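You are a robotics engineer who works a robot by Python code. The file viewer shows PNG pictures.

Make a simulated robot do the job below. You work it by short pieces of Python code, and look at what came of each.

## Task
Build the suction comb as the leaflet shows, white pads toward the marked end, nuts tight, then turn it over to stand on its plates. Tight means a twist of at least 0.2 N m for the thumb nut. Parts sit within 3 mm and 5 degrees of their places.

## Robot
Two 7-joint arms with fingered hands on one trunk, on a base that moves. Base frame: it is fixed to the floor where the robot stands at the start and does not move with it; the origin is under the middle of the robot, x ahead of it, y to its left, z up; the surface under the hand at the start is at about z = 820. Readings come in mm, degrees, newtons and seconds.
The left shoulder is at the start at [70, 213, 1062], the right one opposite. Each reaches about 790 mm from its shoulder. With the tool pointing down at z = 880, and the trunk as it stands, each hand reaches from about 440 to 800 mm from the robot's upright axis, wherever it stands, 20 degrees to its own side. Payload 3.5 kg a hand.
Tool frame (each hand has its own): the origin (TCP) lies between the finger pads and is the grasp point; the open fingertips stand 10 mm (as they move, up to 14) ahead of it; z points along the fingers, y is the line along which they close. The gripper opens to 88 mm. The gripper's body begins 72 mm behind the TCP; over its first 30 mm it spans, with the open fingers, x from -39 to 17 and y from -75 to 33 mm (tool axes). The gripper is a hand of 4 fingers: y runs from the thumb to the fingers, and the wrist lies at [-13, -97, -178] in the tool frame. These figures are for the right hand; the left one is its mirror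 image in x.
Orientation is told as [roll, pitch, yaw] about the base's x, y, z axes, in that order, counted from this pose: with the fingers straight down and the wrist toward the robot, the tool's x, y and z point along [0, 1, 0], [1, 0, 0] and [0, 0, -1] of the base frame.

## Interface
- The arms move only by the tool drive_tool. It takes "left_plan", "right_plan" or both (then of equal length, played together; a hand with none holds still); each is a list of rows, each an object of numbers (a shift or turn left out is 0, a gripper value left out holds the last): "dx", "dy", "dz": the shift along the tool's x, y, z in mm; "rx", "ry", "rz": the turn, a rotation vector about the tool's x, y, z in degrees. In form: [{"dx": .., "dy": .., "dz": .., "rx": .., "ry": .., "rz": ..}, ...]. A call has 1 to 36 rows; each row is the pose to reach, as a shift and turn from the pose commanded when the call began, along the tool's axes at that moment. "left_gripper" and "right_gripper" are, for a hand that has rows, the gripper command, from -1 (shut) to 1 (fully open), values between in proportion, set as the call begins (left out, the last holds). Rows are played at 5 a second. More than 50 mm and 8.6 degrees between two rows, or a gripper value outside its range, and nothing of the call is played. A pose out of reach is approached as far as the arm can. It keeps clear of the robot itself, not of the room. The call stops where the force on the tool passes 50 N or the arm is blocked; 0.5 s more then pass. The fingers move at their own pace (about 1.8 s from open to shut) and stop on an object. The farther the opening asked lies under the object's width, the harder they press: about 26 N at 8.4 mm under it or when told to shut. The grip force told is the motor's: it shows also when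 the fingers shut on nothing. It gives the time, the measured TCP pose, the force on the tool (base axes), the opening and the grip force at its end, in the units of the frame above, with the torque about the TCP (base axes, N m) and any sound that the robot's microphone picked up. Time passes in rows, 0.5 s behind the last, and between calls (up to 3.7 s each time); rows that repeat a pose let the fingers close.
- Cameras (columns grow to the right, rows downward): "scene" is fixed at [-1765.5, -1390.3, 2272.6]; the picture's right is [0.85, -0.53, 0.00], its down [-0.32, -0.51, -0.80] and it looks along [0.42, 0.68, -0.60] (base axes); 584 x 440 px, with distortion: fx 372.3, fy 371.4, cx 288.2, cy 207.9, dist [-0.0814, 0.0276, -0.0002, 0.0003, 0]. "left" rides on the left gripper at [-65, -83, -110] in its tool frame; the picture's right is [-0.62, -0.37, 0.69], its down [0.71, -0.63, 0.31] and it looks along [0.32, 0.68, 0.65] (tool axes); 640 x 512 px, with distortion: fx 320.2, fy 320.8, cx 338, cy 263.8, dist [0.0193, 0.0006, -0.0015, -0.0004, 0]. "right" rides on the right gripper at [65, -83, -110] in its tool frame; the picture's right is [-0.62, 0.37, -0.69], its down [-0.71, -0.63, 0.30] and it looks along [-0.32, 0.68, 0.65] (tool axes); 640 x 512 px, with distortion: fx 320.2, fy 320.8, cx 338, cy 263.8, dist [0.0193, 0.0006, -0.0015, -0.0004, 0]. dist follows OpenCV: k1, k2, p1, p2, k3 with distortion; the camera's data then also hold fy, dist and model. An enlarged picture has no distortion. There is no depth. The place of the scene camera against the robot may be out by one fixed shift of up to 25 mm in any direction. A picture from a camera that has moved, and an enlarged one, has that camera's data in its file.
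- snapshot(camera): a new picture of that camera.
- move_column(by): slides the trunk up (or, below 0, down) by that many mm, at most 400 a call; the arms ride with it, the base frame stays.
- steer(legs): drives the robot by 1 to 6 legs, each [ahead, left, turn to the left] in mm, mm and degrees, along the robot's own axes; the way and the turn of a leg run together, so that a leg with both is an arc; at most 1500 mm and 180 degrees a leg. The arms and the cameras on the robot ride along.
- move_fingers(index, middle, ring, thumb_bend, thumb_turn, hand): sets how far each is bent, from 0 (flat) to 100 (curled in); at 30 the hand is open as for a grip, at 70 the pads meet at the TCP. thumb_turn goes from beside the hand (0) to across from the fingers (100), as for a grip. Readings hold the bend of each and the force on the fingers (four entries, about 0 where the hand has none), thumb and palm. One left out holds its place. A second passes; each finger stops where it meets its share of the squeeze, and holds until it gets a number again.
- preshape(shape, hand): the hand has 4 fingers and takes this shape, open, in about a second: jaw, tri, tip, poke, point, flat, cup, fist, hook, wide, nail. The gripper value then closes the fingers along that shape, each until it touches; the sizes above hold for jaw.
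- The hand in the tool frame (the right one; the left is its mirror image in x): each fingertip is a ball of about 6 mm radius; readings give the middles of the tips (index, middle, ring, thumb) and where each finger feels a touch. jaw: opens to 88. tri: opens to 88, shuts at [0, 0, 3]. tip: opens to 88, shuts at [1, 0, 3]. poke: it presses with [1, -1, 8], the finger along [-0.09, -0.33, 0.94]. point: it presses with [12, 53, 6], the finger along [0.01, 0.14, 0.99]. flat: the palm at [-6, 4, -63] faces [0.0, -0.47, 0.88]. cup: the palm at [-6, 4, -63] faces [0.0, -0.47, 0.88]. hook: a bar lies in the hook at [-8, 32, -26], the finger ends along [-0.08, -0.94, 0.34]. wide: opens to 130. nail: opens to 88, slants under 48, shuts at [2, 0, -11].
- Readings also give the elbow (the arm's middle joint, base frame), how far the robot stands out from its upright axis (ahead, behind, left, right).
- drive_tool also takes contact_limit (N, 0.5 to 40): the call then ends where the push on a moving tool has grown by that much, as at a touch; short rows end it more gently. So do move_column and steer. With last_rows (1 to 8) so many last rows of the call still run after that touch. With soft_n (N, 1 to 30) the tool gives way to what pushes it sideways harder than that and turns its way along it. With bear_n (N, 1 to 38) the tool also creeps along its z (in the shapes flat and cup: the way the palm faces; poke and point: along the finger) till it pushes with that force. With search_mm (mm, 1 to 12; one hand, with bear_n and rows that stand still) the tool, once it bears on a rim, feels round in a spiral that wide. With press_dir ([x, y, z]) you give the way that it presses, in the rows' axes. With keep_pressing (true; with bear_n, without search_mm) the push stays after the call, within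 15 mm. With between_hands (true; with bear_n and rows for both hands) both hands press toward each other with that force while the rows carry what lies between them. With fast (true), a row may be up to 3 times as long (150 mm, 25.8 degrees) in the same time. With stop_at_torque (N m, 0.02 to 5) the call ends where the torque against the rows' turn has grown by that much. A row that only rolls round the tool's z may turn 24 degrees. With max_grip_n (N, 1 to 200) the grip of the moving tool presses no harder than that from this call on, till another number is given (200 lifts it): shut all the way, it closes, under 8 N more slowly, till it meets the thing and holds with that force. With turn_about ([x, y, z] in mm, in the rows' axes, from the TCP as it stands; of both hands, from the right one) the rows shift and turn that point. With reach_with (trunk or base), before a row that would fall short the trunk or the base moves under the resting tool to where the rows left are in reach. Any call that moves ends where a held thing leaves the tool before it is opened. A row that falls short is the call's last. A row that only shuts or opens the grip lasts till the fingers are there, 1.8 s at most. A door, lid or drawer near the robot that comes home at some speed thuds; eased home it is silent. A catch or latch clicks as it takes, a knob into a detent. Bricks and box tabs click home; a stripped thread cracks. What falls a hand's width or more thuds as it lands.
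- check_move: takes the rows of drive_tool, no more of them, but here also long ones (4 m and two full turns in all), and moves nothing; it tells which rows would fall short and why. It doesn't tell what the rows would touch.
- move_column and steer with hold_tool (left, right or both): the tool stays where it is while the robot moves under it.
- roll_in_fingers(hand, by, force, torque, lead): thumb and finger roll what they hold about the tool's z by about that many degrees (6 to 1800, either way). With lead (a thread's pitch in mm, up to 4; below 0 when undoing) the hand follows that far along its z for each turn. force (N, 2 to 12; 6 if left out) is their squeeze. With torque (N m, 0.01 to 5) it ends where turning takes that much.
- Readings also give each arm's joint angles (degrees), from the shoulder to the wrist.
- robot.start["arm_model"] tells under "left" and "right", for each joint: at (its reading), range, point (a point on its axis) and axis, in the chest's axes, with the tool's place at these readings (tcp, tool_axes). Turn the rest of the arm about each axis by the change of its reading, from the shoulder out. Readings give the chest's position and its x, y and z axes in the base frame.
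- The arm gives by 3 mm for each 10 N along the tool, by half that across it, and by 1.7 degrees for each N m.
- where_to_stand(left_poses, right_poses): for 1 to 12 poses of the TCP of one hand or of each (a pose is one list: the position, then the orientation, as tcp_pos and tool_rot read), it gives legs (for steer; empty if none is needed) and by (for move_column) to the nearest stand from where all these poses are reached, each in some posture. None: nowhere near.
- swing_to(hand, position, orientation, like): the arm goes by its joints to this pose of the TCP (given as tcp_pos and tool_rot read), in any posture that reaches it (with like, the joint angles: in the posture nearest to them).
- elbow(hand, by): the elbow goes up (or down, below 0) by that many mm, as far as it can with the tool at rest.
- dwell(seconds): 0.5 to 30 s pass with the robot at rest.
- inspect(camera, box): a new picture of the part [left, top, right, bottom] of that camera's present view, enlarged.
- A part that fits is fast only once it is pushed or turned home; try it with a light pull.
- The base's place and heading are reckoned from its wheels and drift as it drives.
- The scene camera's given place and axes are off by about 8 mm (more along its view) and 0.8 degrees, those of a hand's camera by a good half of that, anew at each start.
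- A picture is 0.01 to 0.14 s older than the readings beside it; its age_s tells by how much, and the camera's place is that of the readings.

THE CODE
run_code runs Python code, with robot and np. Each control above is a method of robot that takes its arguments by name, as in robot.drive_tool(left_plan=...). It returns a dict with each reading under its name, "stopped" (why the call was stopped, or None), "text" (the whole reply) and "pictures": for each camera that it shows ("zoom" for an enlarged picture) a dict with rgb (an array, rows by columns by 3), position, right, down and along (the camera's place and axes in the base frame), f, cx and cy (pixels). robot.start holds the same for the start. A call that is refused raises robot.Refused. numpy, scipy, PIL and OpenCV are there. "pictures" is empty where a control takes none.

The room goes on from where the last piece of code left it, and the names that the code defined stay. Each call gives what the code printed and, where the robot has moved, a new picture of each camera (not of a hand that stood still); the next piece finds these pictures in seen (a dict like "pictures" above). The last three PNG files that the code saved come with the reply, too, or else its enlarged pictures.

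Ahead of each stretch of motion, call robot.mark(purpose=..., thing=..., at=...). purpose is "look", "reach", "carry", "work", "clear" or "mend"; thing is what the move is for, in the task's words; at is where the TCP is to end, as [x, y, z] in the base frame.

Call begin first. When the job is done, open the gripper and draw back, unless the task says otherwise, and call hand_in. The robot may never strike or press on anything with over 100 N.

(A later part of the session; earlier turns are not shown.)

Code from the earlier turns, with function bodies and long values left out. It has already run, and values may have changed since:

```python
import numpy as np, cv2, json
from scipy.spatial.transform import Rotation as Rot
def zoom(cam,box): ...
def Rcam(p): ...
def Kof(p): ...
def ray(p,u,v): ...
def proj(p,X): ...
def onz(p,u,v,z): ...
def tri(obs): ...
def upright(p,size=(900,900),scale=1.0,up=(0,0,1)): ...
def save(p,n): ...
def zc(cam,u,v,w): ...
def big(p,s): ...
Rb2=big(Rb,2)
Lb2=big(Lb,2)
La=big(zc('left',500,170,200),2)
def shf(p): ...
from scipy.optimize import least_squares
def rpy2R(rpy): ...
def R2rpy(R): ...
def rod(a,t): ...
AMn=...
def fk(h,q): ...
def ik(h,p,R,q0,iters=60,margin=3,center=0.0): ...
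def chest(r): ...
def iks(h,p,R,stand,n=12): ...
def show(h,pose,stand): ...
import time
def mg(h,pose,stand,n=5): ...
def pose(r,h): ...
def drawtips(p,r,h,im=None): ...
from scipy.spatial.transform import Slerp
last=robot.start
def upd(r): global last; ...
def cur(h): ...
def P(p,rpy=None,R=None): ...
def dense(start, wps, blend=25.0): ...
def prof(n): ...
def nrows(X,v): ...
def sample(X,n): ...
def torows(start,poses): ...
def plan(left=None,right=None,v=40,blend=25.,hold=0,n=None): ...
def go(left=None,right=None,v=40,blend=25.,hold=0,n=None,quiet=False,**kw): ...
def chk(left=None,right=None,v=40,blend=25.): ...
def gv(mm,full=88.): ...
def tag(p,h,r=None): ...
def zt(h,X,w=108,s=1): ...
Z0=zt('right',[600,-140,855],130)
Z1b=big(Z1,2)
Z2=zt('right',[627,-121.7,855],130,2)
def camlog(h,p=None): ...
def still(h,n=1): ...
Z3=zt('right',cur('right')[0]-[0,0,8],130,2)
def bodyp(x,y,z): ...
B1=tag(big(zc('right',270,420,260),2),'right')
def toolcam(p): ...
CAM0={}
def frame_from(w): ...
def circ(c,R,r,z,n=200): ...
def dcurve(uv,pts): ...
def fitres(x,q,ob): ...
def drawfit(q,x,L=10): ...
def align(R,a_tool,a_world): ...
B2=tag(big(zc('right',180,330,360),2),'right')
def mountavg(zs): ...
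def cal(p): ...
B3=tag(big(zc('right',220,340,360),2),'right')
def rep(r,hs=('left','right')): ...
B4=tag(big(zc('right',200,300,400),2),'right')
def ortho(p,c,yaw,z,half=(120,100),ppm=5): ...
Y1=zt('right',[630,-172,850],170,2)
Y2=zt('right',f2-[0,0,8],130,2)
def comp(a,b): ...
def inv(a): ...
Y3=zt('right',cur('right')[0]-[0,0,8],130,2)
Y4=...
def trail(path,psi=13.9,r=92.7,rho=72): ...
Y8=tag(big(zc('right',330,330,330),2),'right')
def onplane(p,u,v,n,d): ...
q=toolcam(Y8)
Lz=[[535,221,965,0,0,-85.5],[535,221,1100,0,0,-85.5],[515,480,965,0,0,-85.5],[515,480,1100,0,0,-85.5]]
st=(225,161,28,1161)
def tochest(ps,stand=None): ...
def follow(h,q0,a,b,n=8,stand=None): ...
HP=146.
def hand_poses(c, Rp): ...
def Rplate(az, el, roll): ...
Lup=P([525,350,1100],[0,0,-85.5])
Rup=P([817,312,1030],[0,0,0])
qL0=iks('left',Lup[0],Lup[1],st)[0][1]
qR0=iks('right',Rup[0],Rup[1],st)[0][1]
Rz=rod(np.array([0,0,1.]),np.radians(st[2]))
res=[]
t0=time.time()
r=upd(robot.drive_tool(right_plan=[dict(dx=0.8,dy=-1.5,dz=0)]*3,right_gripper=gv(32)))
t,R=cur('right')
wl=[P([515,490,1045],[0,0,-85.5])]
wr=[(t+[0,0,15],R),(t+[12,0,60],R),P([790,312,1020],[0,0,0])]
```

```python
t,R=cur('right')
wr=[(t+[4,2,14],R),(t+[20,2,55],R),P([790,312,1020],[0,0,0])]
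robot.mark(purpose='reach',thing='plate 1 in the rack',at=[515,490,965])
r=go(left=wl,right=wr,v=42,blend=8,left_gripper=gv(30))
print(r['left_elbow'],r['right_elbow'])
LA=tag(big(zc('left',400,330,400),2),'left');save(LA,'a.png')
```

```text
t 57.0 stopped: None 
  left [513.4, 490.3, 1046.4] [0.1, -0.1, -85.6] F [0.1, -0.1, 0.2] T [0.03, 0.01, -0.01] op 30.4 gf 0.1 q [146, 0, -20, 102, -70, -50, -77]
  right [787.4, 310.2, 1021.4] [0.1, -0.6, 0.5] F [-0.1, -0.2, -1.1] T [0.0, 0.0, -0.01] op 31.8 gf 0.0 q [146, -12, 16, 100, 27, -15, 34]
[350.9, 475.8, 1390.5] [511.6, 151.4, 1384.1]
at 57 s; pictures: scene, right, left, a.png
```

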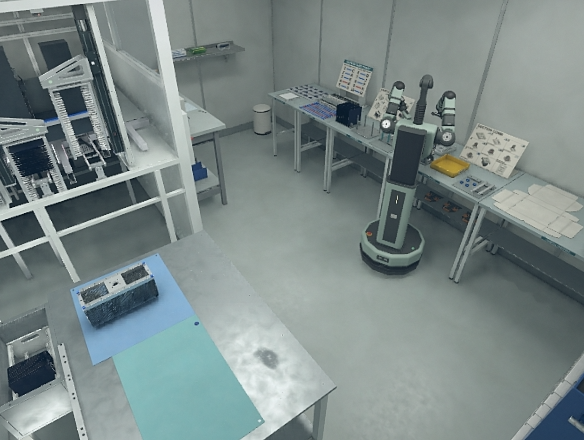

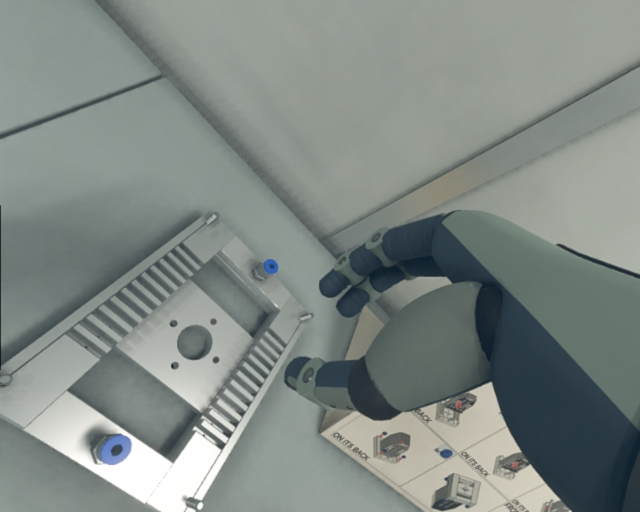

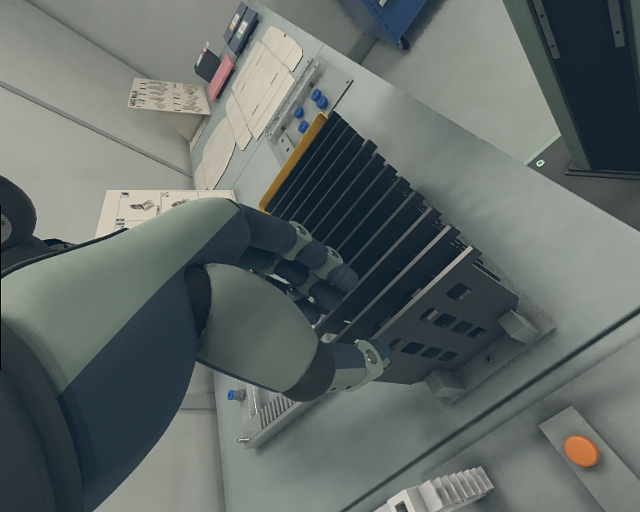

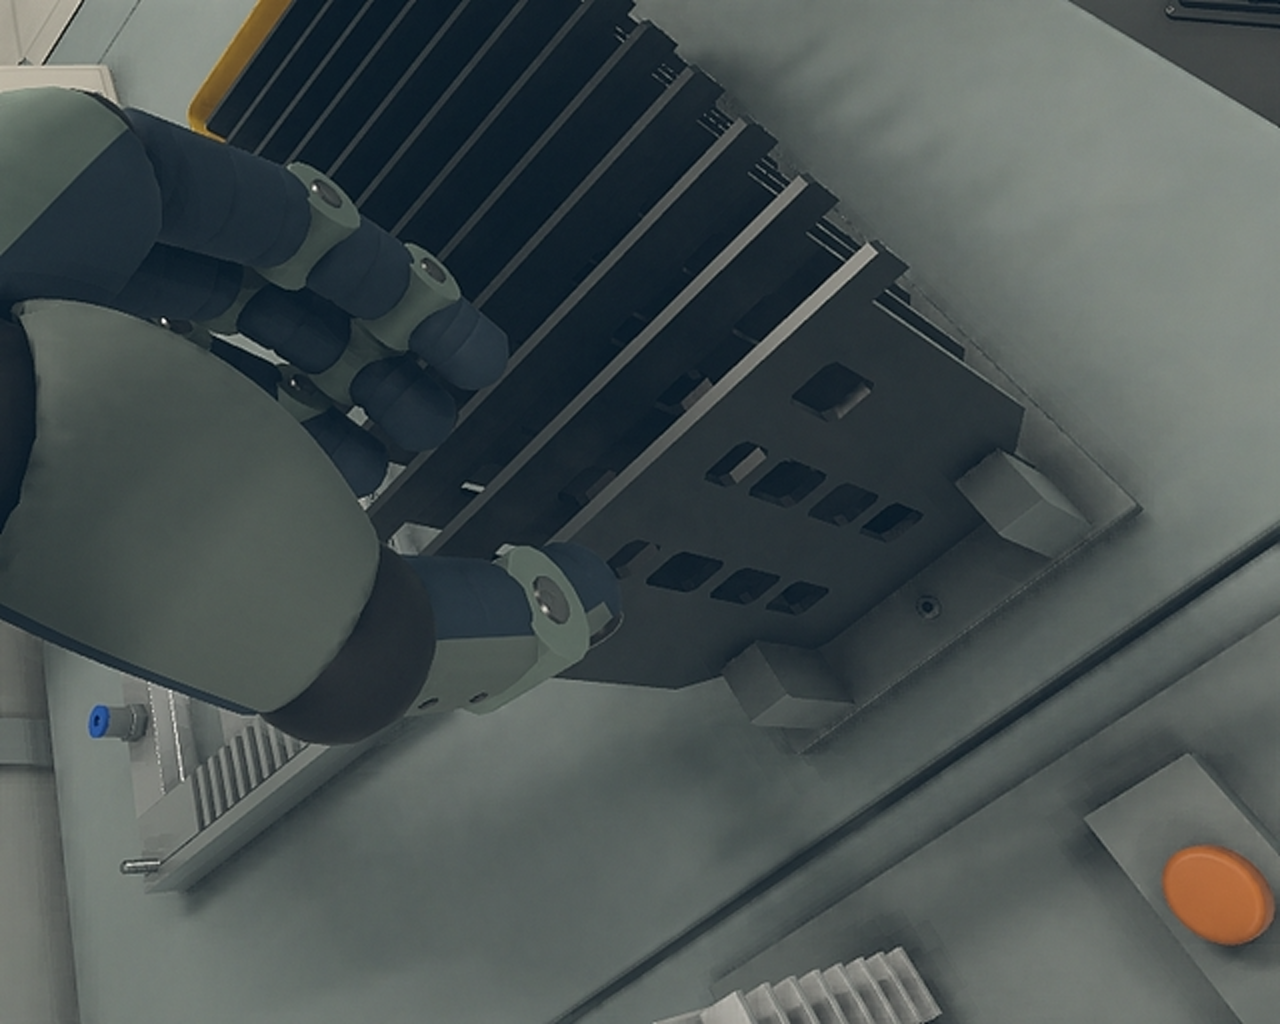

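```python
def virt(p,h,X,f=2400,size=(420,420),mirror=False):
    # view toward tool point X (right-hand coords), from picture p of hand h (nominal mount); left one mirrored
    c,Rc=CAM0['right'];a=np.array(X,float)-c;a/=np.linalg.norm(a);rt=np.cross(Rc[:,1],a);rt/=np.linalg.norm(rt);dn=np.cross(a,rt)
    U,V=np.meshgrid(np.arange(size[0])-size[0]/2,np.arange(size[1])-size[1]/2)
    D=a+U[...,None]/f*rt+V[...,None]/f*dn
    if h=='left':D=D*[-1,1,1]
    C=D@CAM0[h][1];uv,_=cv2.projectPoints(C.reshape(-1,1,3),np.zeros(3),np.zeros(3),Kof(p),np.array(p.get('dist',np.zeros(5)),float))
    uv=uv.reshape(size[1],size[0],2).astype(np.float32)
    return cv2.remap(p['rgb'],uv[...,0],uv[...,1],cv2.INTER_CUBIC),(a,rt,dn,f)
PT=[(7,-50,-16),(12,45,-20),(-15,50,0),(10,-45,-45),(18,20,-65)]
rows=[]
for h in('right','left'): rows.append(np.hstack([virt(robot.start['pictures'][h],h,X,f=1500,size=(320,320))[0] for X in PT]))
save(np.vstack(rows),'a.png')
LB=tag(big(zc('left',430,290,220),2),'left');LC=tag(big(zc('left',360,180,200),2),'left');save(LB,'b.png');save(LC,'c.png')
LD=tag(big(zc('left',255,410,110),2),'left');RB=tag(big(zc('right',165,360,340),2),'right')
```

```text
at 57 s; pictures: a.png, b.png, c.png
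```

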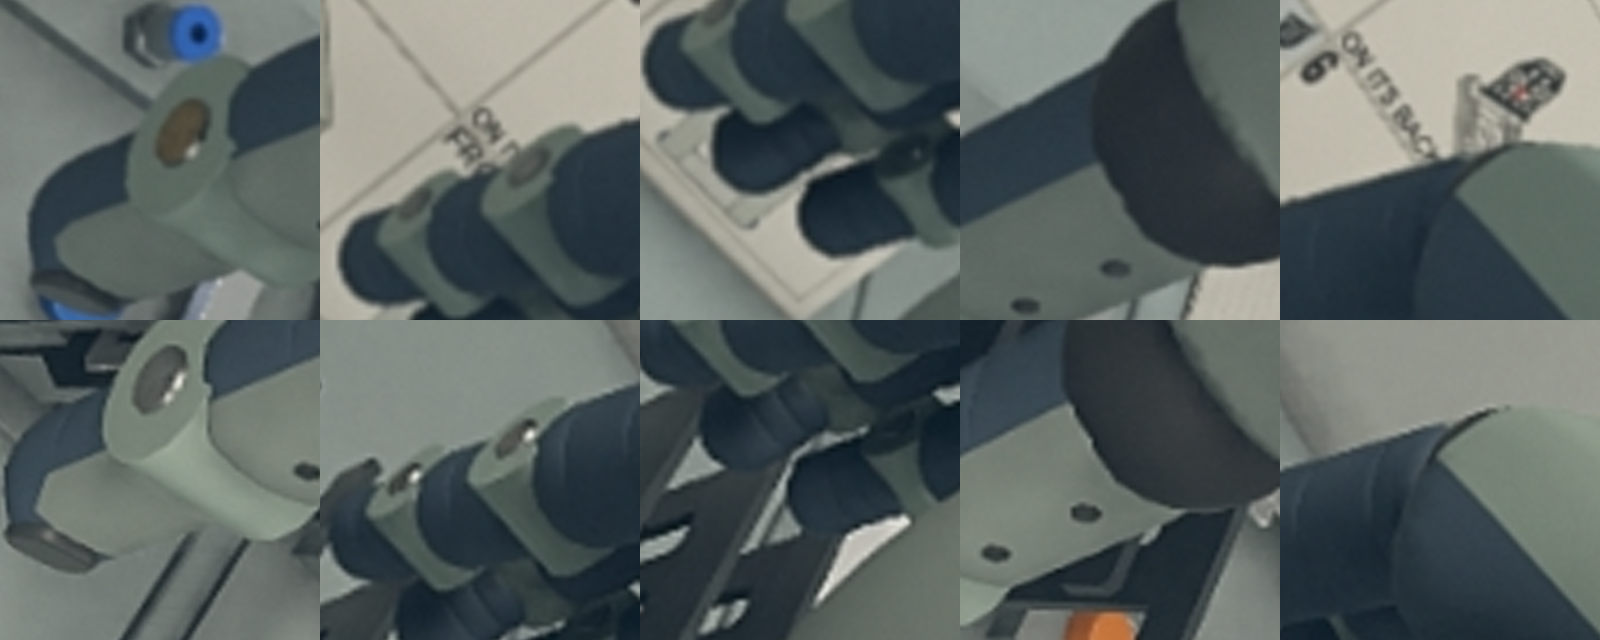

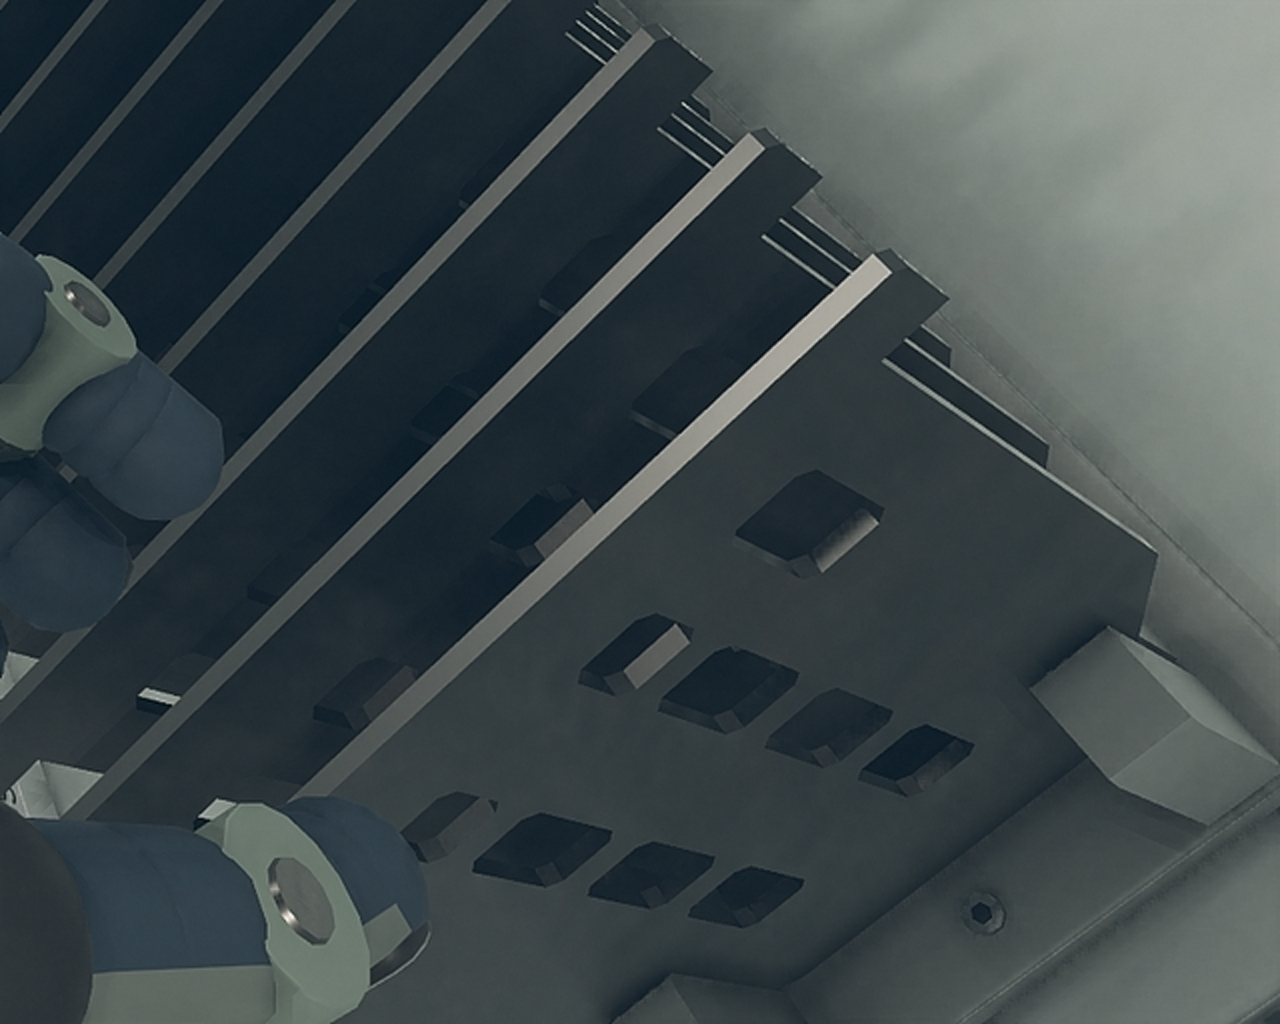

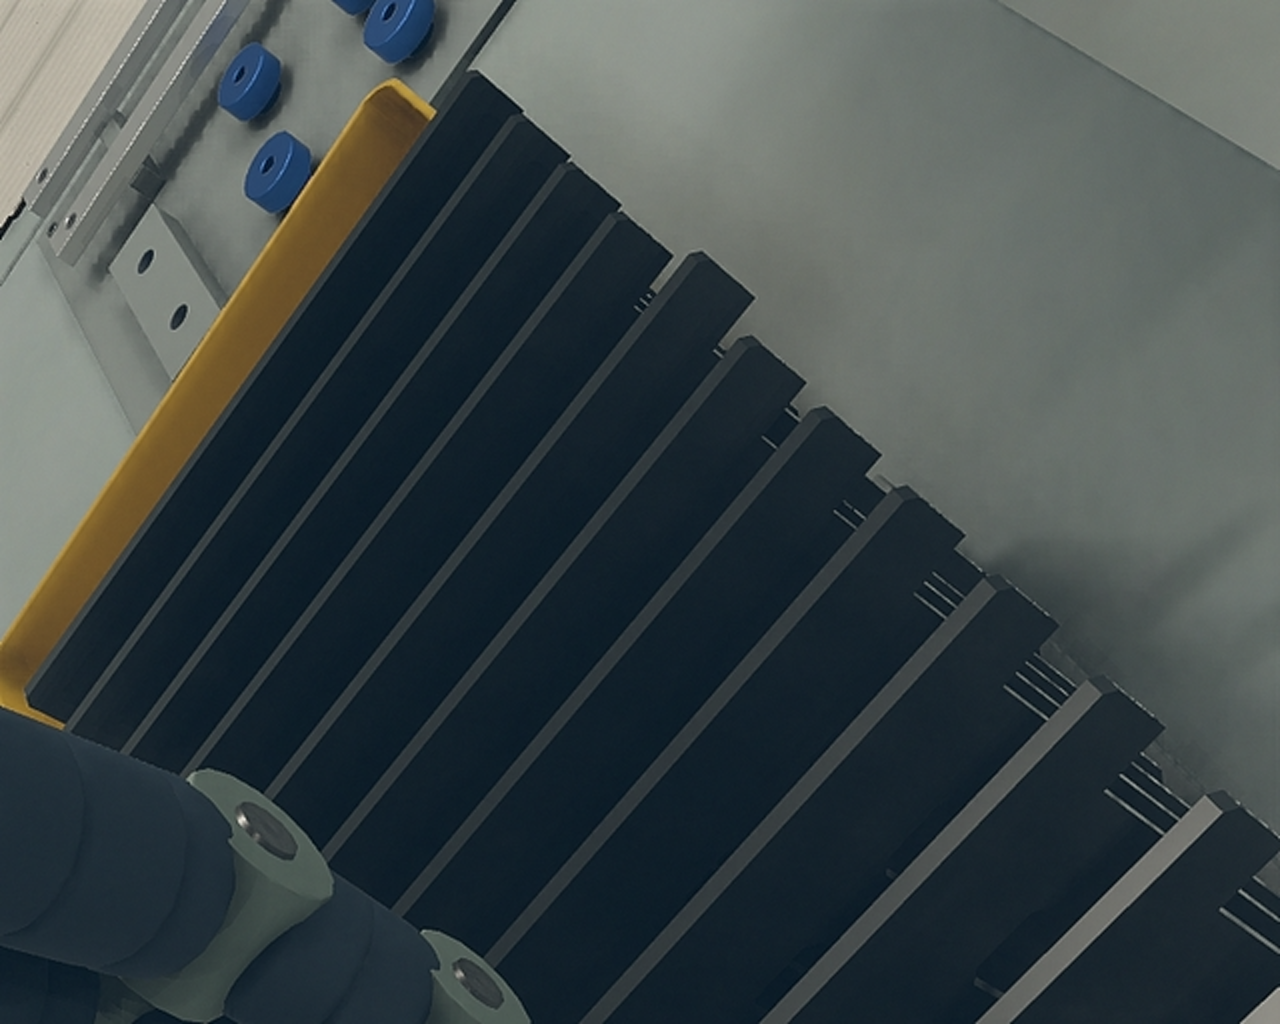

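```python
save(LD,'a.png');save(RB,'b.png')
```

```text
at 57 s; pictures: a.png, b.png
```

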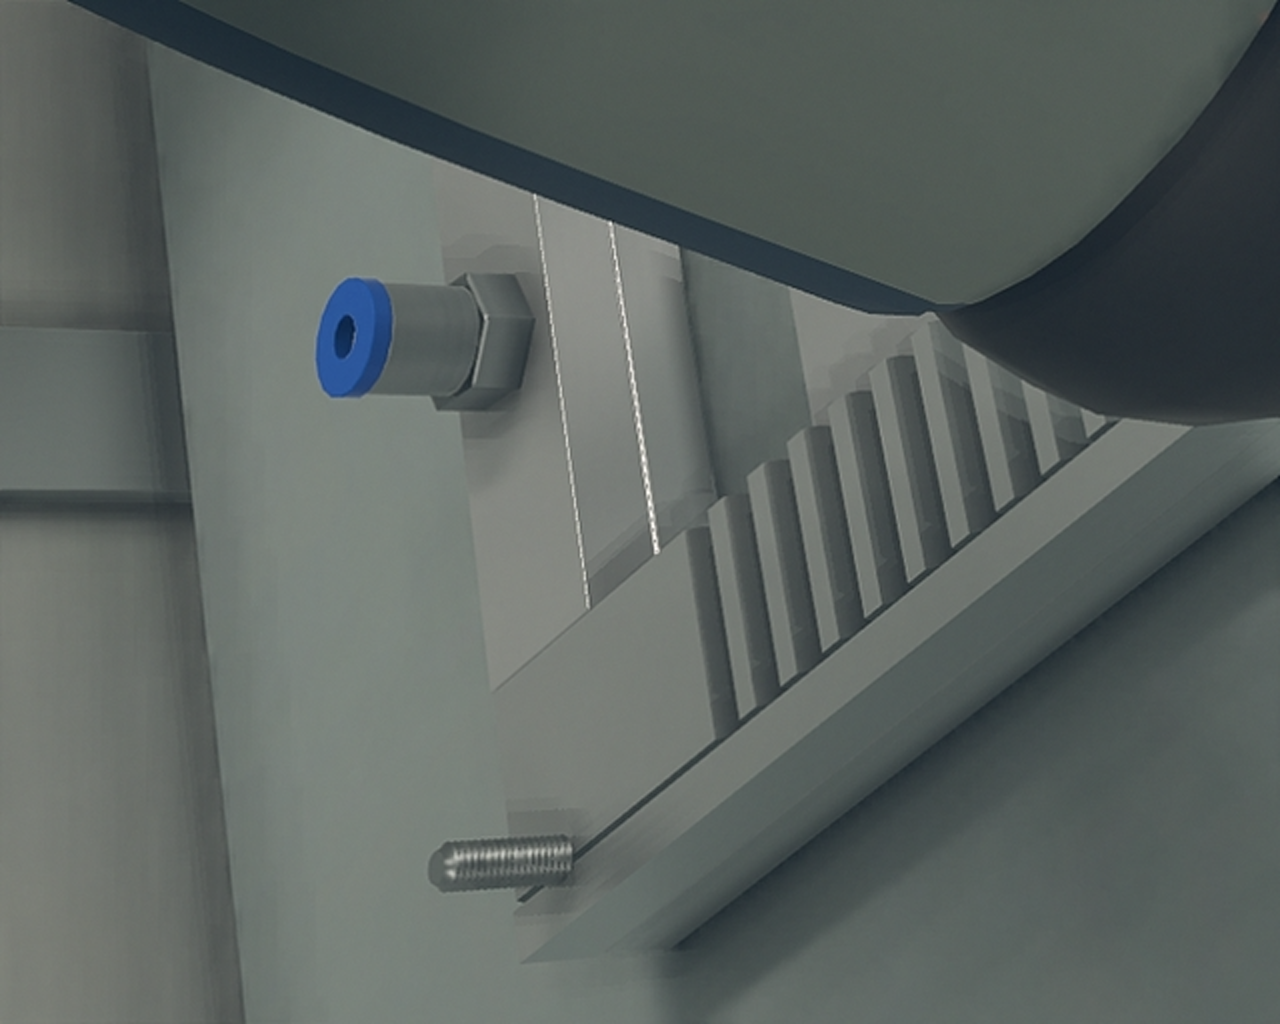

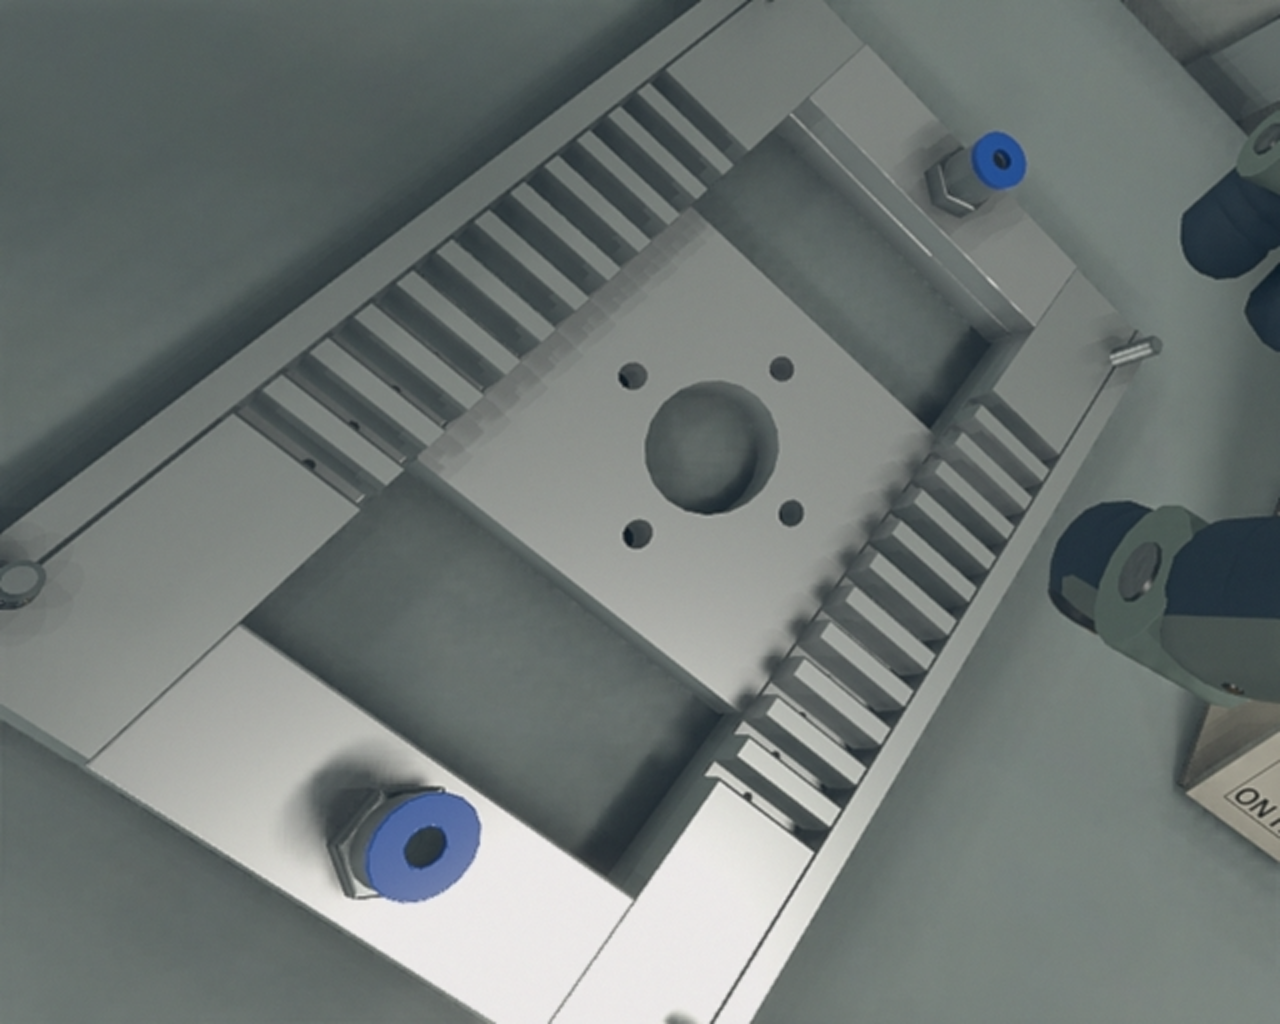

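```python
D0=dict(Lh=105.8,Li=79.8,Wi=45.,Sx=55.65,Wo=73.3,rh=25.,zc=-9.,hx=92.7,ft=25.2,sx=92.7,sy=72.,sz=21.,H=24.)
def bpt(k,D):
    g=lambda c:1 if c in'FL' else -1
    if k[0]=='s' and k[1] in 'NF' and len(k)==4: return np.array([g(k[1])*(D['Lh'] if k[3]=='o' else D['Li']),g(k[2])*D['Wi'],0])
    if k[0]=='k': return np.array([g(k[1])*D['Sx'],g(k[2])*(D['Wo'] if k[3]=='o' else D['Wi']),0])
    if k[0]=='c': return np.array({'N':(-1,0),'F':(1,0),'L':(0,1),'R':(0,-1)}[k[1]]+(0,))*D['rh']+[0,0,D['zc']]
    if k[0]=='h': return np.array([g(k[1])*D['hx'],0,0])
    if k[0]=='f': return np.array([g(k[1])*D['hx'],0,D['ft']])
    if k[0]=='t': return np.array([g(k[1])*D['sx'],g(k[2])*D['sy'],D['sz']])
    if k[0]=='b': return np.array([-D['Lh'],g(k[2])*D['Wi'],-D['H']])
sL=lambda p:tag(p,'left',robot.start);sR=lambda p:tag(p,'right',robot.start)
# (picture, view id, stand, body pose id, {feature:pixel})
OBS=[(sR(Rb2),'r0',0,'A',dict(hN=(446,225),hF=(950,11),cL=(617,44),cN=(648,174),cR=(812,237),cF=(780,115),tNR=(798,461),tFR=(1199,203),sNRo=(617,440),sNLo=(162,36),bNR=(586,505),bNL=(147,124),kNRi=(765,355),kNRo=(872,458))),
(sL(Lb2),'l0',0,'A',dict(hN=(797,562),hF=(330,369),cL=(505,595),cN=(638,515),cR=(643,377),cF=(512,461),tNR=(987,122),tFR=(457,19),tNL=(505,860),tFL=(103,606),sNRo=(996,349),sNLo=(695,803),bNR=(1068,428),bNL=(768,862),kNRi=(828,299),kNRo=(915,163),sFRi=(468,198),sFLi=(251,557),sFLo=(204,532),sFRo=(415,181),sNRi=(903,324))),
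(B1,'r5',1,'A',dict(hF=(1022,557),cF=(721,708),cL=(566,617),cN=(456,861),cR=(631,945),sFLi=(922,350),sFRi=(1037,827),sFRo=(1118,769),kFLi=(828,380),kFLo=(797,237),kNLi=(234,636),kNLo=(200,431),sNLi=(40,718),tFR=(1195,963))),
(B2,'r6',1,'A',dict(hF=(898,563),cF=(453,925),cL=(35,935),sFLi=(690,342),sFLo=(811,277),sFRi=(987,860),sFRo=(1068,746),kFLi=(537,418),kFLo=(415,213),tFR=(1200,937),tFL=(738,93))),
(B3,'r7',1,'A',dict(cF=(507,810),cL=(129,799),sFLi=(707,240),sFLo=(810,185),sFRi=(991,768),kFLi=(572,307),kFLo=(456,100),tFR=(1202,842))),
(B4,'r8',1,'B',dict(hN=(389,532),sNLo=(221,365),sNLi=(355,331),sNRo=(428,747),sNRi=(543,680),sFLi=(860,200),sFLo=(908,186),sFRi=(979,433),sFRo=(1024,410),kNLi=(457,303),kNLo=(409,199),kNRi=(638,631),kNRo=(690,725),kFLi=(803,210),kFLo=(770,134),cN=(638,436),cF=(780,378),cL=(673,327),cR=(753,481),fF=(990,280),tNR=(581,819),tNL=(239,196))),
(Y4,'r9',1,'B',dict(hN=(367,601))),
(RB,'r10',1,'C',dict(sNLo=(88,764),sNLi=(243,623),sNRi=(635,898),sFLi=(811,98),sFLo=(866,45),sFRi=(1034,327),sFRo=(1076,266),kNLi=(360,509),kNLo=(235,413),kNRi=(718,781),kNRo=(814,853),kFLi=(748,150),kFLo=(666,69),kFRi=(990,390),kFRo=(1058,454),cN=(638,534),cF=(781,368),cL=(633,376),cR=(791,513),fF=(1002,159),fN=(425,847),tNL=(18,581))),
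(LD,'l1',1,'C',dict(fF=(345,337),sFLi=(590,609),sFLo=(494,691),kFLi=(684,531),tFL=(435,867))),
(Z0,'r0',0,None,dict(fit1=(339,105),nut2=(176,378),blkb=(147,119),blkt=(170,115),fit2=(489,221))),
(Z1b,'r1',0,None,dict(fit1=(726,232),nut2=(102,797),blkb=(293,170),blkt=(343,149))),
(Z2,'r2',0,None,dict(fit1=(753,493))),
(Z3,'r3',0,None,dict(bh1=(271,626))),
(Y1,'r11',1,None,dict(fit2=(715,512))),(Y2,'r12',1,None,dict(fit2=(768,465))),(Y3,'r13',1,None,dict(bh2=(213,631))),
(LC,'l1',1,None,dict(bh1=(179,317),bh2=(147,262),nut2=(267,165),p1n=(470,74),p2n=(513,118),p3n=(562,168),p1e=(523,110),p2e=(569,157),p1f=(26,692))),
(sL(La),'l0',0,None,dict(p1n=(1055,561),p2n=(853,773),p3n=(683,968),p1e=(1101,626),p2e=(905,822),p1f=(103,130)))]
OBS[0][0]['tp']=np.array([559.9,-41.1,1085.2])
Z0['tp'],Z0['tR']=pose(robot.start,'right')
WP0=dict(fit1=(627,-122,862),fit2=(630,-172,862),nut2=(568,-135,835.5),blkb=(611,-98,824),blkt=(610,-98,836.6),bh1=(627,-122,836.6),bh2=(630,-172,836.6),p1n=(472,219,975),p2n=(470,242,975),p3n=(468,265,975),p1e=(470,219,963),p2e=(468,242,963),p1f=(615,228,975))
# hand points seen in both virtual views: (tile, right px, left px, approx tool point)
HO=[(0,(183,132),(160,58),(6.5,-51,-17)),(1,(92,205),(82,158),(13,46,-12)),(1,(212,167),(198,118),(14,44,-32)),(3,(65,304),(35,232),(3,-52,-30)),(3,(155,268),(126,192),(3,-50,-41)),(4,(174,193),(158,138),(18,20,-68)),(2,(160,215),(150,170),(-23,50,3))]
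HR=[]
for i,a,b,X in HO:
    _,(ax,rt,dn,f)=virt(robot.start['pictures']['right'],'right',PT[i],f=1500,size=(320,320))
    d=lambda p:ax+(p[0]-160)/f*rt+(p[1]-160)/f*dn
    HR.append((CAM0['right'][1].T@d(a),CAM0['left'][1].T@(d(b)*[-1,1,1]),np.linalg.norm(np.array(X)-CAM0['right'][0])))
VID=sorted({o[1] for o in OBS});WN=list(WP0);DN=list(D0)
def RZ(a): return rod(np.array([0,0,1.]),np.radians(a))
def unpack(x):
    i=0;o={}
    for k,n in[('mr',6),('ml',6),('odo',3),('A',3),('B',3),('C',3),('zb',1),('D',len(DN)),('W',3*len(WN)),('V',6*len(VID)),('hd',len(HR))]: o[k]=x[i:i+n];i+=n
    return o
def mount(h,m): return CAM0[h][0]+m[:3],Rot.from_rotvec(m[3:],degrees=True).as_matrix()@CAM0[h][1]
BP0=dict(A=(881,261,9),B=(914,272.6,13.9),C=(817,312,-0.6))
def bares(x,verbose=False):
    o=unpack(x);e=[];D={k:D0[k]+o['D'][i] for i,k in enumerate(DN)};M={'right':mount('right',o['mr']),'left':mount('left',o['ml'])}
    for p,vid,sd,bp,fs in OBS:
        v=o['V'][6*VID.index(vid):][:6];tp=p['tp']+v[:3];tR=Rot.from_rotvec(v[3:],degrees=True).as_matrix()@p['tR']
        if sd==0: tp=RZ(o['odo'][2])@(tp-[225,161,0])+[225+o['odo'][0],161+o['odo'][1],0];tR=RZ(o['odo'][2])@tR
        c=tp+tR@M[p['h']][0];Rc=tR@M[p['h']][1];ee=[]
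        for k,uv in fs.items():
            if bp: b=np.array(BP0[bp])+o[bp];X=np.array([b[0],b[1],843.5+o['zb'][0]])+RZ(b[2])@bpt(k,D)
            else: X=np.array(WP0[k])+o['W'][3*WN.index(k):][:3]
            C=Rc.T@(X-c);ee+=[(p['f']*C[0]/C[2]+p['cx']-uv[0])/2.5,(p['f']*C[1]/C[2]+p['cy']-uv[1])/2.5]
        if verbose: print(vid,{k:np.round(np.array(ee[2*i:2*i+2])*2.5).astype(int).tolist() for i,k in enumerate(fs) if np.abs(ee[2*i:2*i+2]).max()>1.6},v.round(2).tolist())
        e+=ee
    for i,(a,b,dist) in enumerate(HR):
        X=M['right'][0]+M['right'][1]@a/np.linalg.norm(a)*(dist+o['hd'][i]);C=M['left'][1].T@(X*[-1,1,1]-M['left'][0])
        e+=list((C[:2]/C[2]-b[:2]/b[2])*1500/3)
        if verbose: print('hand',np.round(np.array(e[-2:])*3,1))
    e+=list(o['mr']/[2.5,2.5,2.5,.35,.35,.35])+list(o['ml']/[3,3,3,.35,.35,.35])+list(o['odo']/[4,4,.5])+list(o['D']/3)+list(o['W']/10)+list(o['V']/np.tile([.6,.6,.6,.1,.1,.1],len(VID)))+list(o['hd']/3)
    e+=[(843.5+o['zb'][0]-D['H']-820)/1.5]
    return np.array(e)
x0=np.zeros(6+6+3+9+1+len(DN)+3*len(WN)+6*len(VID)+len(HR))
sol=least_squares(bares,x0,loss='soft_l1');o=unpack(sol.x);bares(sol.x,True)
np.set_printoptions(precision=2,suppress=True)
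sd=np.sqrt(np.diag(np.linalg.inv(sol.jac.T@sol.jac)))
for k in('mr','ml','odo','A','B','C','zb'):print(k,o[k],unpack(sd)[k])
print({k:round(D0[k]+o['D'][i],2) for i,k in enumerate(DN)});print({k:(np.array(WP0[k])+o['W'][3*i:3*i+3]).round(1).tolist() for i,k in enumerate(WN)})
```

```text
r0 {'sNLo': [-1, -4]} [0.04, -0.04, -0.15, -0.04, 0.02, -0.01]
l0 {} [-0.09, 0.16, 0.0, 0.02, -0.03, -0.02]
r5 {'sFRo': [2, -5], 'kFLi': [3, 6]} [-0.73, -0.12, 0.22, -0.05, -0.01, 0.01]
r6 {'tFR': [-2, -5], 'tFL': [5, -3]} [0.43, -0.06, -0.07, 0.02, 0.0, 0.03]
r7 {} [0.08, 0.04, 0.13, 0.02, 0.01, 0.0]
r8 {'kNLi': [5, -1]} [0.17, 0.7, -0.06, 0.03, 0.01, -0.01]
r9 {} [-0.17, -0.7, -0.1, -0.01, 0.0, 0.0]
r10 {} [0.16, 0.11, -0.1, -0.01, 0.0, -0.02]
l1 {} [0.01, -0.07, -0.08, -0.02, 0.01, 0.04]
r0 {} [0.04, -0.04, -0.15, -0.04, 0.02, -0.01]
r1 {} [0.2, 0.17, 0.19, 0.01, -0.01, -0.0]
r2 {} [-0.19, -0.23, -0.1, 0.0, -0.0, -0.0]
r3 {} [0.04, -0.01, 0.03, -0.0, -0.0, -0.0]
r11 {} [-0.51, 0.14, -0.25, 0.0, 0.01, -0.0]
r12 {} [0.27, -0.19, 0.2, 0.0, 0.0, -0.0]
r13 {} [0.03, 0.0, 0.02, 0.0, -0.0, -0.0]
l1 {'p3n': [8, -1]} [0.01, -0.07, -0.08, -0.02, 0.01, 0.04]
l0 {} [-0.09, 0.16, 0.0, 0.02, -0.03, -0.02]
hand [-0.6  1.7]
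hand [ 1.2 -0.1]
hand [-1.6  0.4]
hand [-1.  -0.7]
hand [ 0.3 -0.4]
hand [ 0.6 -2.5]
hand [2.7 3.1]
mr [ 0.96  2.48  2.93 -0.26  0.16  0.33] [0.68 0.95 1.33 0.11 0.1  0.09]
ml [ 2.8  -0.45  2.84  0.16  0.45 -0.14] [0.73 0.94 1.37 0.09 0.11 0.09]
odo [ 0.31  3.12 -0.45] [0.75 1.41 0.1 ]
A [ 0.71  2.53 -0.62] [1.05 0.66 0.1 ]
B [ 1.38  2.88 -0.25] [1.18 1.02 0.18]
C [-0.81  0.76 -0.45] [1.08 0.85 0.16]
zb [-0.48] [1.32]
{'Lh': np.float64(104.28), 'Li': np.float64(78.96), 'Wi': np.float64(44.65), 'Sx': np.float64(55.03), 'Wo': np.float64(72.16), 'rh': np.float64(24.93), 'zc': np.float64(-11.59), 'hx': np.float64(91.9), 'ft': np.float64(25.07), 'sx': np.float64(91.89), 'sy': np.float64(71.86), 'sz': np.float64(18.6), 'H': np.float64(22.66)}
{'fit1': [625.1, -120.2, 862.5], 'fit2': [628.8, -171.3, 860.1], 'nut2': [566.9, -131.6, 838.4], 'blkb': [609.7, -97.0, 824.3], 'blkt': [609.4, -96.9, 836.9], 'bh1': [625.2, -120.5, 837.0], 'bh2': [628.2, -172.5, 835.8], 'p1n': [472.6, 222.8, 978.0], 'p2n': [471.3, 245.0, 978.2], 'p3n': [469.9, 265.9, 976.7], 'p1e': [471.7, 222.3, 965.9], 'p2e': [470.9, 244.1, 965.7], 'p1f': [612.1, 229.7, 978.3]}
at 57 s; pictures: none, as the robot has not moved
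```

```python
ps=robot.start['pictures']['right'];t0,R0s=pose(robot.start,'right');TIPO=[]
for f,nom,red,obs in zip(robot.start['right_fingertips'][:3],[(4.9,49.2,1.9),(-9.1,50.2,3.1),(-22.5,50,-.2)],[(198,177),(275,271),(374,353)],[(190,172),(272,275),(378,357)]):
    C=Rcam(ps).T@(t0+R0s@np.array(f)-ps['position']);TIPO.append((np.array(nom),C[:2]/C[2]+(np.array(obs)-red)/1863.))
def bares2(x):
    e=list(bares(x));c,Rc=mount('right',unpack(x)['mr'])
    for X,ob in TIPO:
        C=Rc.T@(X-c);e+=list((C[:2]/C[2]-ob)*C[2]/0.6)
    return np.array(e)
sol=least_squares(bares2,sol.x,loss='soft_l1');o=unpack(sol.x);print(sol.fun[-6:]*.6)
for k in('mr','ml','odo','C','zb'):print(k,o[k])
D={k:float(D0[k]+o['D'][i]) for i,k in enumerate(DN)};print({k:round(v,2) for k,v in D.items()})
WP={k:(np.array(WP0[k])+o['W'][3*i:3*i+3]) for i,k in enumerate(WN)};print({k:v.round(1).tolist() for k,v in WP.items()})
CAM={'right':mount('right',o['mr']),'left':mount('left',o['ml'])}
def toolcam(p):
    q=dict(p);h=p['h'];q['position']=CAM[h][0];q['right'],q['down'],q['along']=CAM[h][1].T;return q
BODY=np.array(BP0['C'])+o['C'];ZB=843.5+o['zb'][0]
zt_=WP['p1n'][2];c=cal(LB)
pn=onz(c,891,273,zt_);pf=onz(c,320,792,zt_);print('end plate back top edge',pn,pf,np.degrees(np.arctan2(*(pf-pn)[1::-1])))
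print('pad side',onz(c,873,255,zt_),onz(c,300,787,zt_))
for uv in [(765,150),(654,45)]:print(onz(c,*uv,zt_))
def ortho3(p,O,ex,ey,xr,yr,ppm=5):
    U,V=np.meshgrid(np.arange(int((xr[1]-xr[0])*ppm)),np.arange(int((yr[1]-yr[0])*ppm)))
    X=O+(U[...,None]/ppm+xr[0])*ex+(V[...,None]/ppm+yr[0])*ey;C=(X-p['position'])@Rcam(p)
    return cv2.remap(p['rgb'],np.float32(p['f']*C[...,0]/C[...,2]+p['cx']),np.float32(p['f']*C[...,1]/C[...,2]+p['cy']),cv2.INTER_CUBIC)
def bright(im,g=0.6): return np.uint8(255*np.clip(im/np.percentile(im,99),0,1)**g)
ex=(pf-pn)/np.linalg.norm(pf-pn)
save(bright(ortho3(cal(LA),pn,ex,np.array([0,0,-1.]),(-20,160),(-20,180))),'a.png')
```

```text
[ 0.35  0.21  0.14 -0.32 -0.22  0.07]
mr [ 0.77  2.8   2.12 -0.26  0.17  0.33]
ml [ 2.96 -0.13  2.01  0.17  0.46 -0.14]
odo [ 0.2   3.05 -0.45]
C [-0.5   0.56 -0.45]
zb [0.27]
{'Lh': 104.3, 'Li': 78.97, 'Wi': 44.66, 'Sx': 55.04, 'Wo': 72.17, 'rh': 24.94, 'zc': -11.6, 'hx': 91.92, 'ft': 25.07, 'sx': 91.9, 'sy': 71.87, 'sz': 18.6, 'H': 22.72}
{'fit1': [625.3, -120.3, 863.3], 'fit2': [629.0, -171.2, 861.1], 'nut2': [567.2, -131.7, 839.2], 'blkb': [609.9, -97.1, 825.0], 'blkt': [609.7, -97.0, 837.6], 'bh1': [625.5, -120.6, 837.8], 'bh2': [628.5, -172.4, 836.6], 'p1n': [472.8, 222.8, 978.8], 'p2n': [471.5, 245.0, 979.1], 'p3n': [470.1, 266.0, 977.6], 'p1e': [471.9, 222.3, 966.8], 'p2e': [471.1, 244.1, 966.6], 'p1f': [612.1, 229.7, 979.2]}
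end plate back top edge [460.89 464.1  978.83] [547.06 467.31 978.83] 2.136263796199737
pad side [461.01 461.17 978.83] [549.25 465.09 978.83]
[461.99 442.49 978.83]
[463.35 420.85 978.83]
at 57 s; pictures: a.png
```

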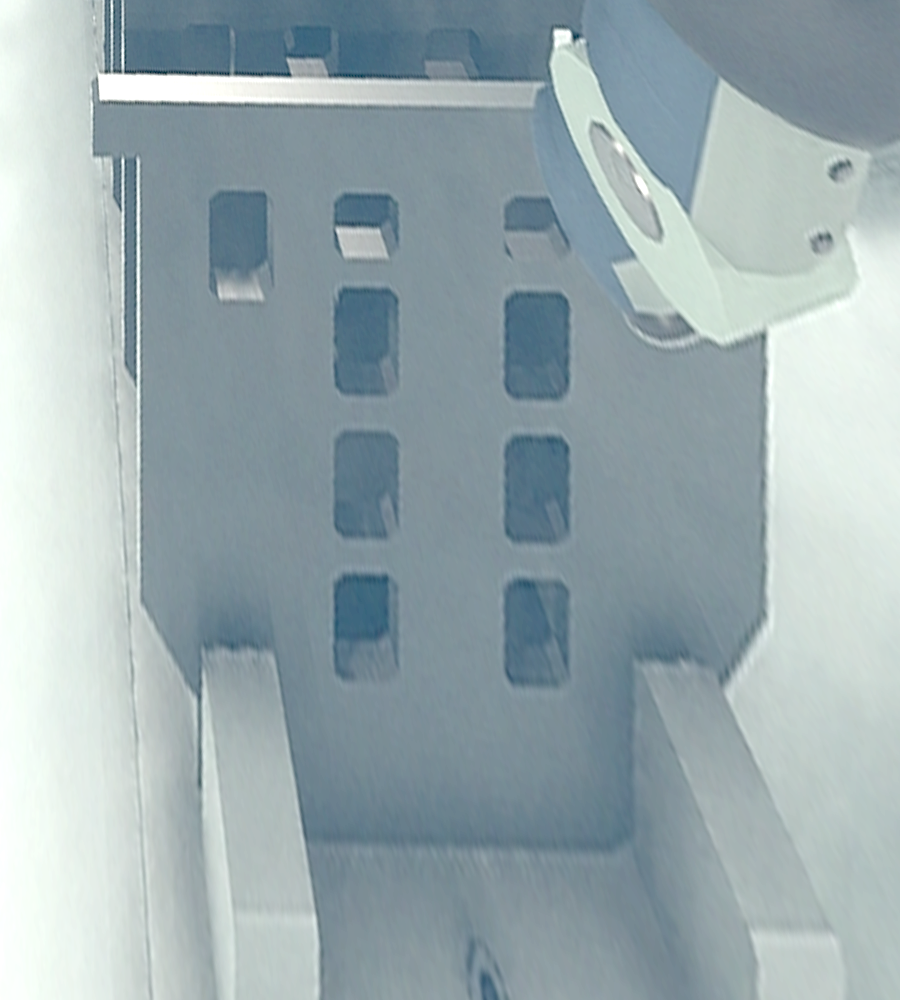

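```python
RY=2.85;rex=np.array([np.cos(np.radians(RY)),np.sin(np.radians(RY)),0]);rey=np.array([-rex[1],rex[0],0]);RLp=rpy2R([0,0,RY-90])
pc=pn+70.5*rex-2.0*rey;print(pc)
tg=pc-3*rex+0.7*rey
r=go(left=[(tg+[0,0,14],RLp)],v=22,left_gripper=gv(10));print(r['left_fingertips'])
def tips_cal(p,h,im=None):
    c=cal(p);return drawtips(c,last,h,im)
P1=zt('left',cur('left')[0]-[0,0,12],150,2);im=bright(P1['rgb'],.75);im=tips_cal(P1,'left',im)
for s in(-2,2):
    cv2.polylines(im,[np.int32(proj(cal(P1),[pc+s*rey+k*rex for k in(-70,-30,0,30,70)])*8)],False,(0,255,0),1,cv2.LINE_AA,3)
save(im,'a.png')
P1b=tag(big(zc('left',440,250,260),2),'left');save(bright(P1b['rgb']),'b.png')
```

```text
[531.4  465.61 978.83]
t 58.5 stopped: None 
  left [528.9, 466.4, 991.8] [0.1, 0.1, -87.2] F [-0.2, -0.6, -0.4] T [-0.01, 0.02, 0.0] op 9.4 gf 0.0 q [139, -5, -18, 103, -66, -41, -83]
[[-4.9, 10.0, 2.9], [8.9, 10.2, 3.2], [22.7, 11.8, -0.4], [-0.2, -10.3, 1.9]]
at 58 s; pictures: scene, left, a.png, b.png
```

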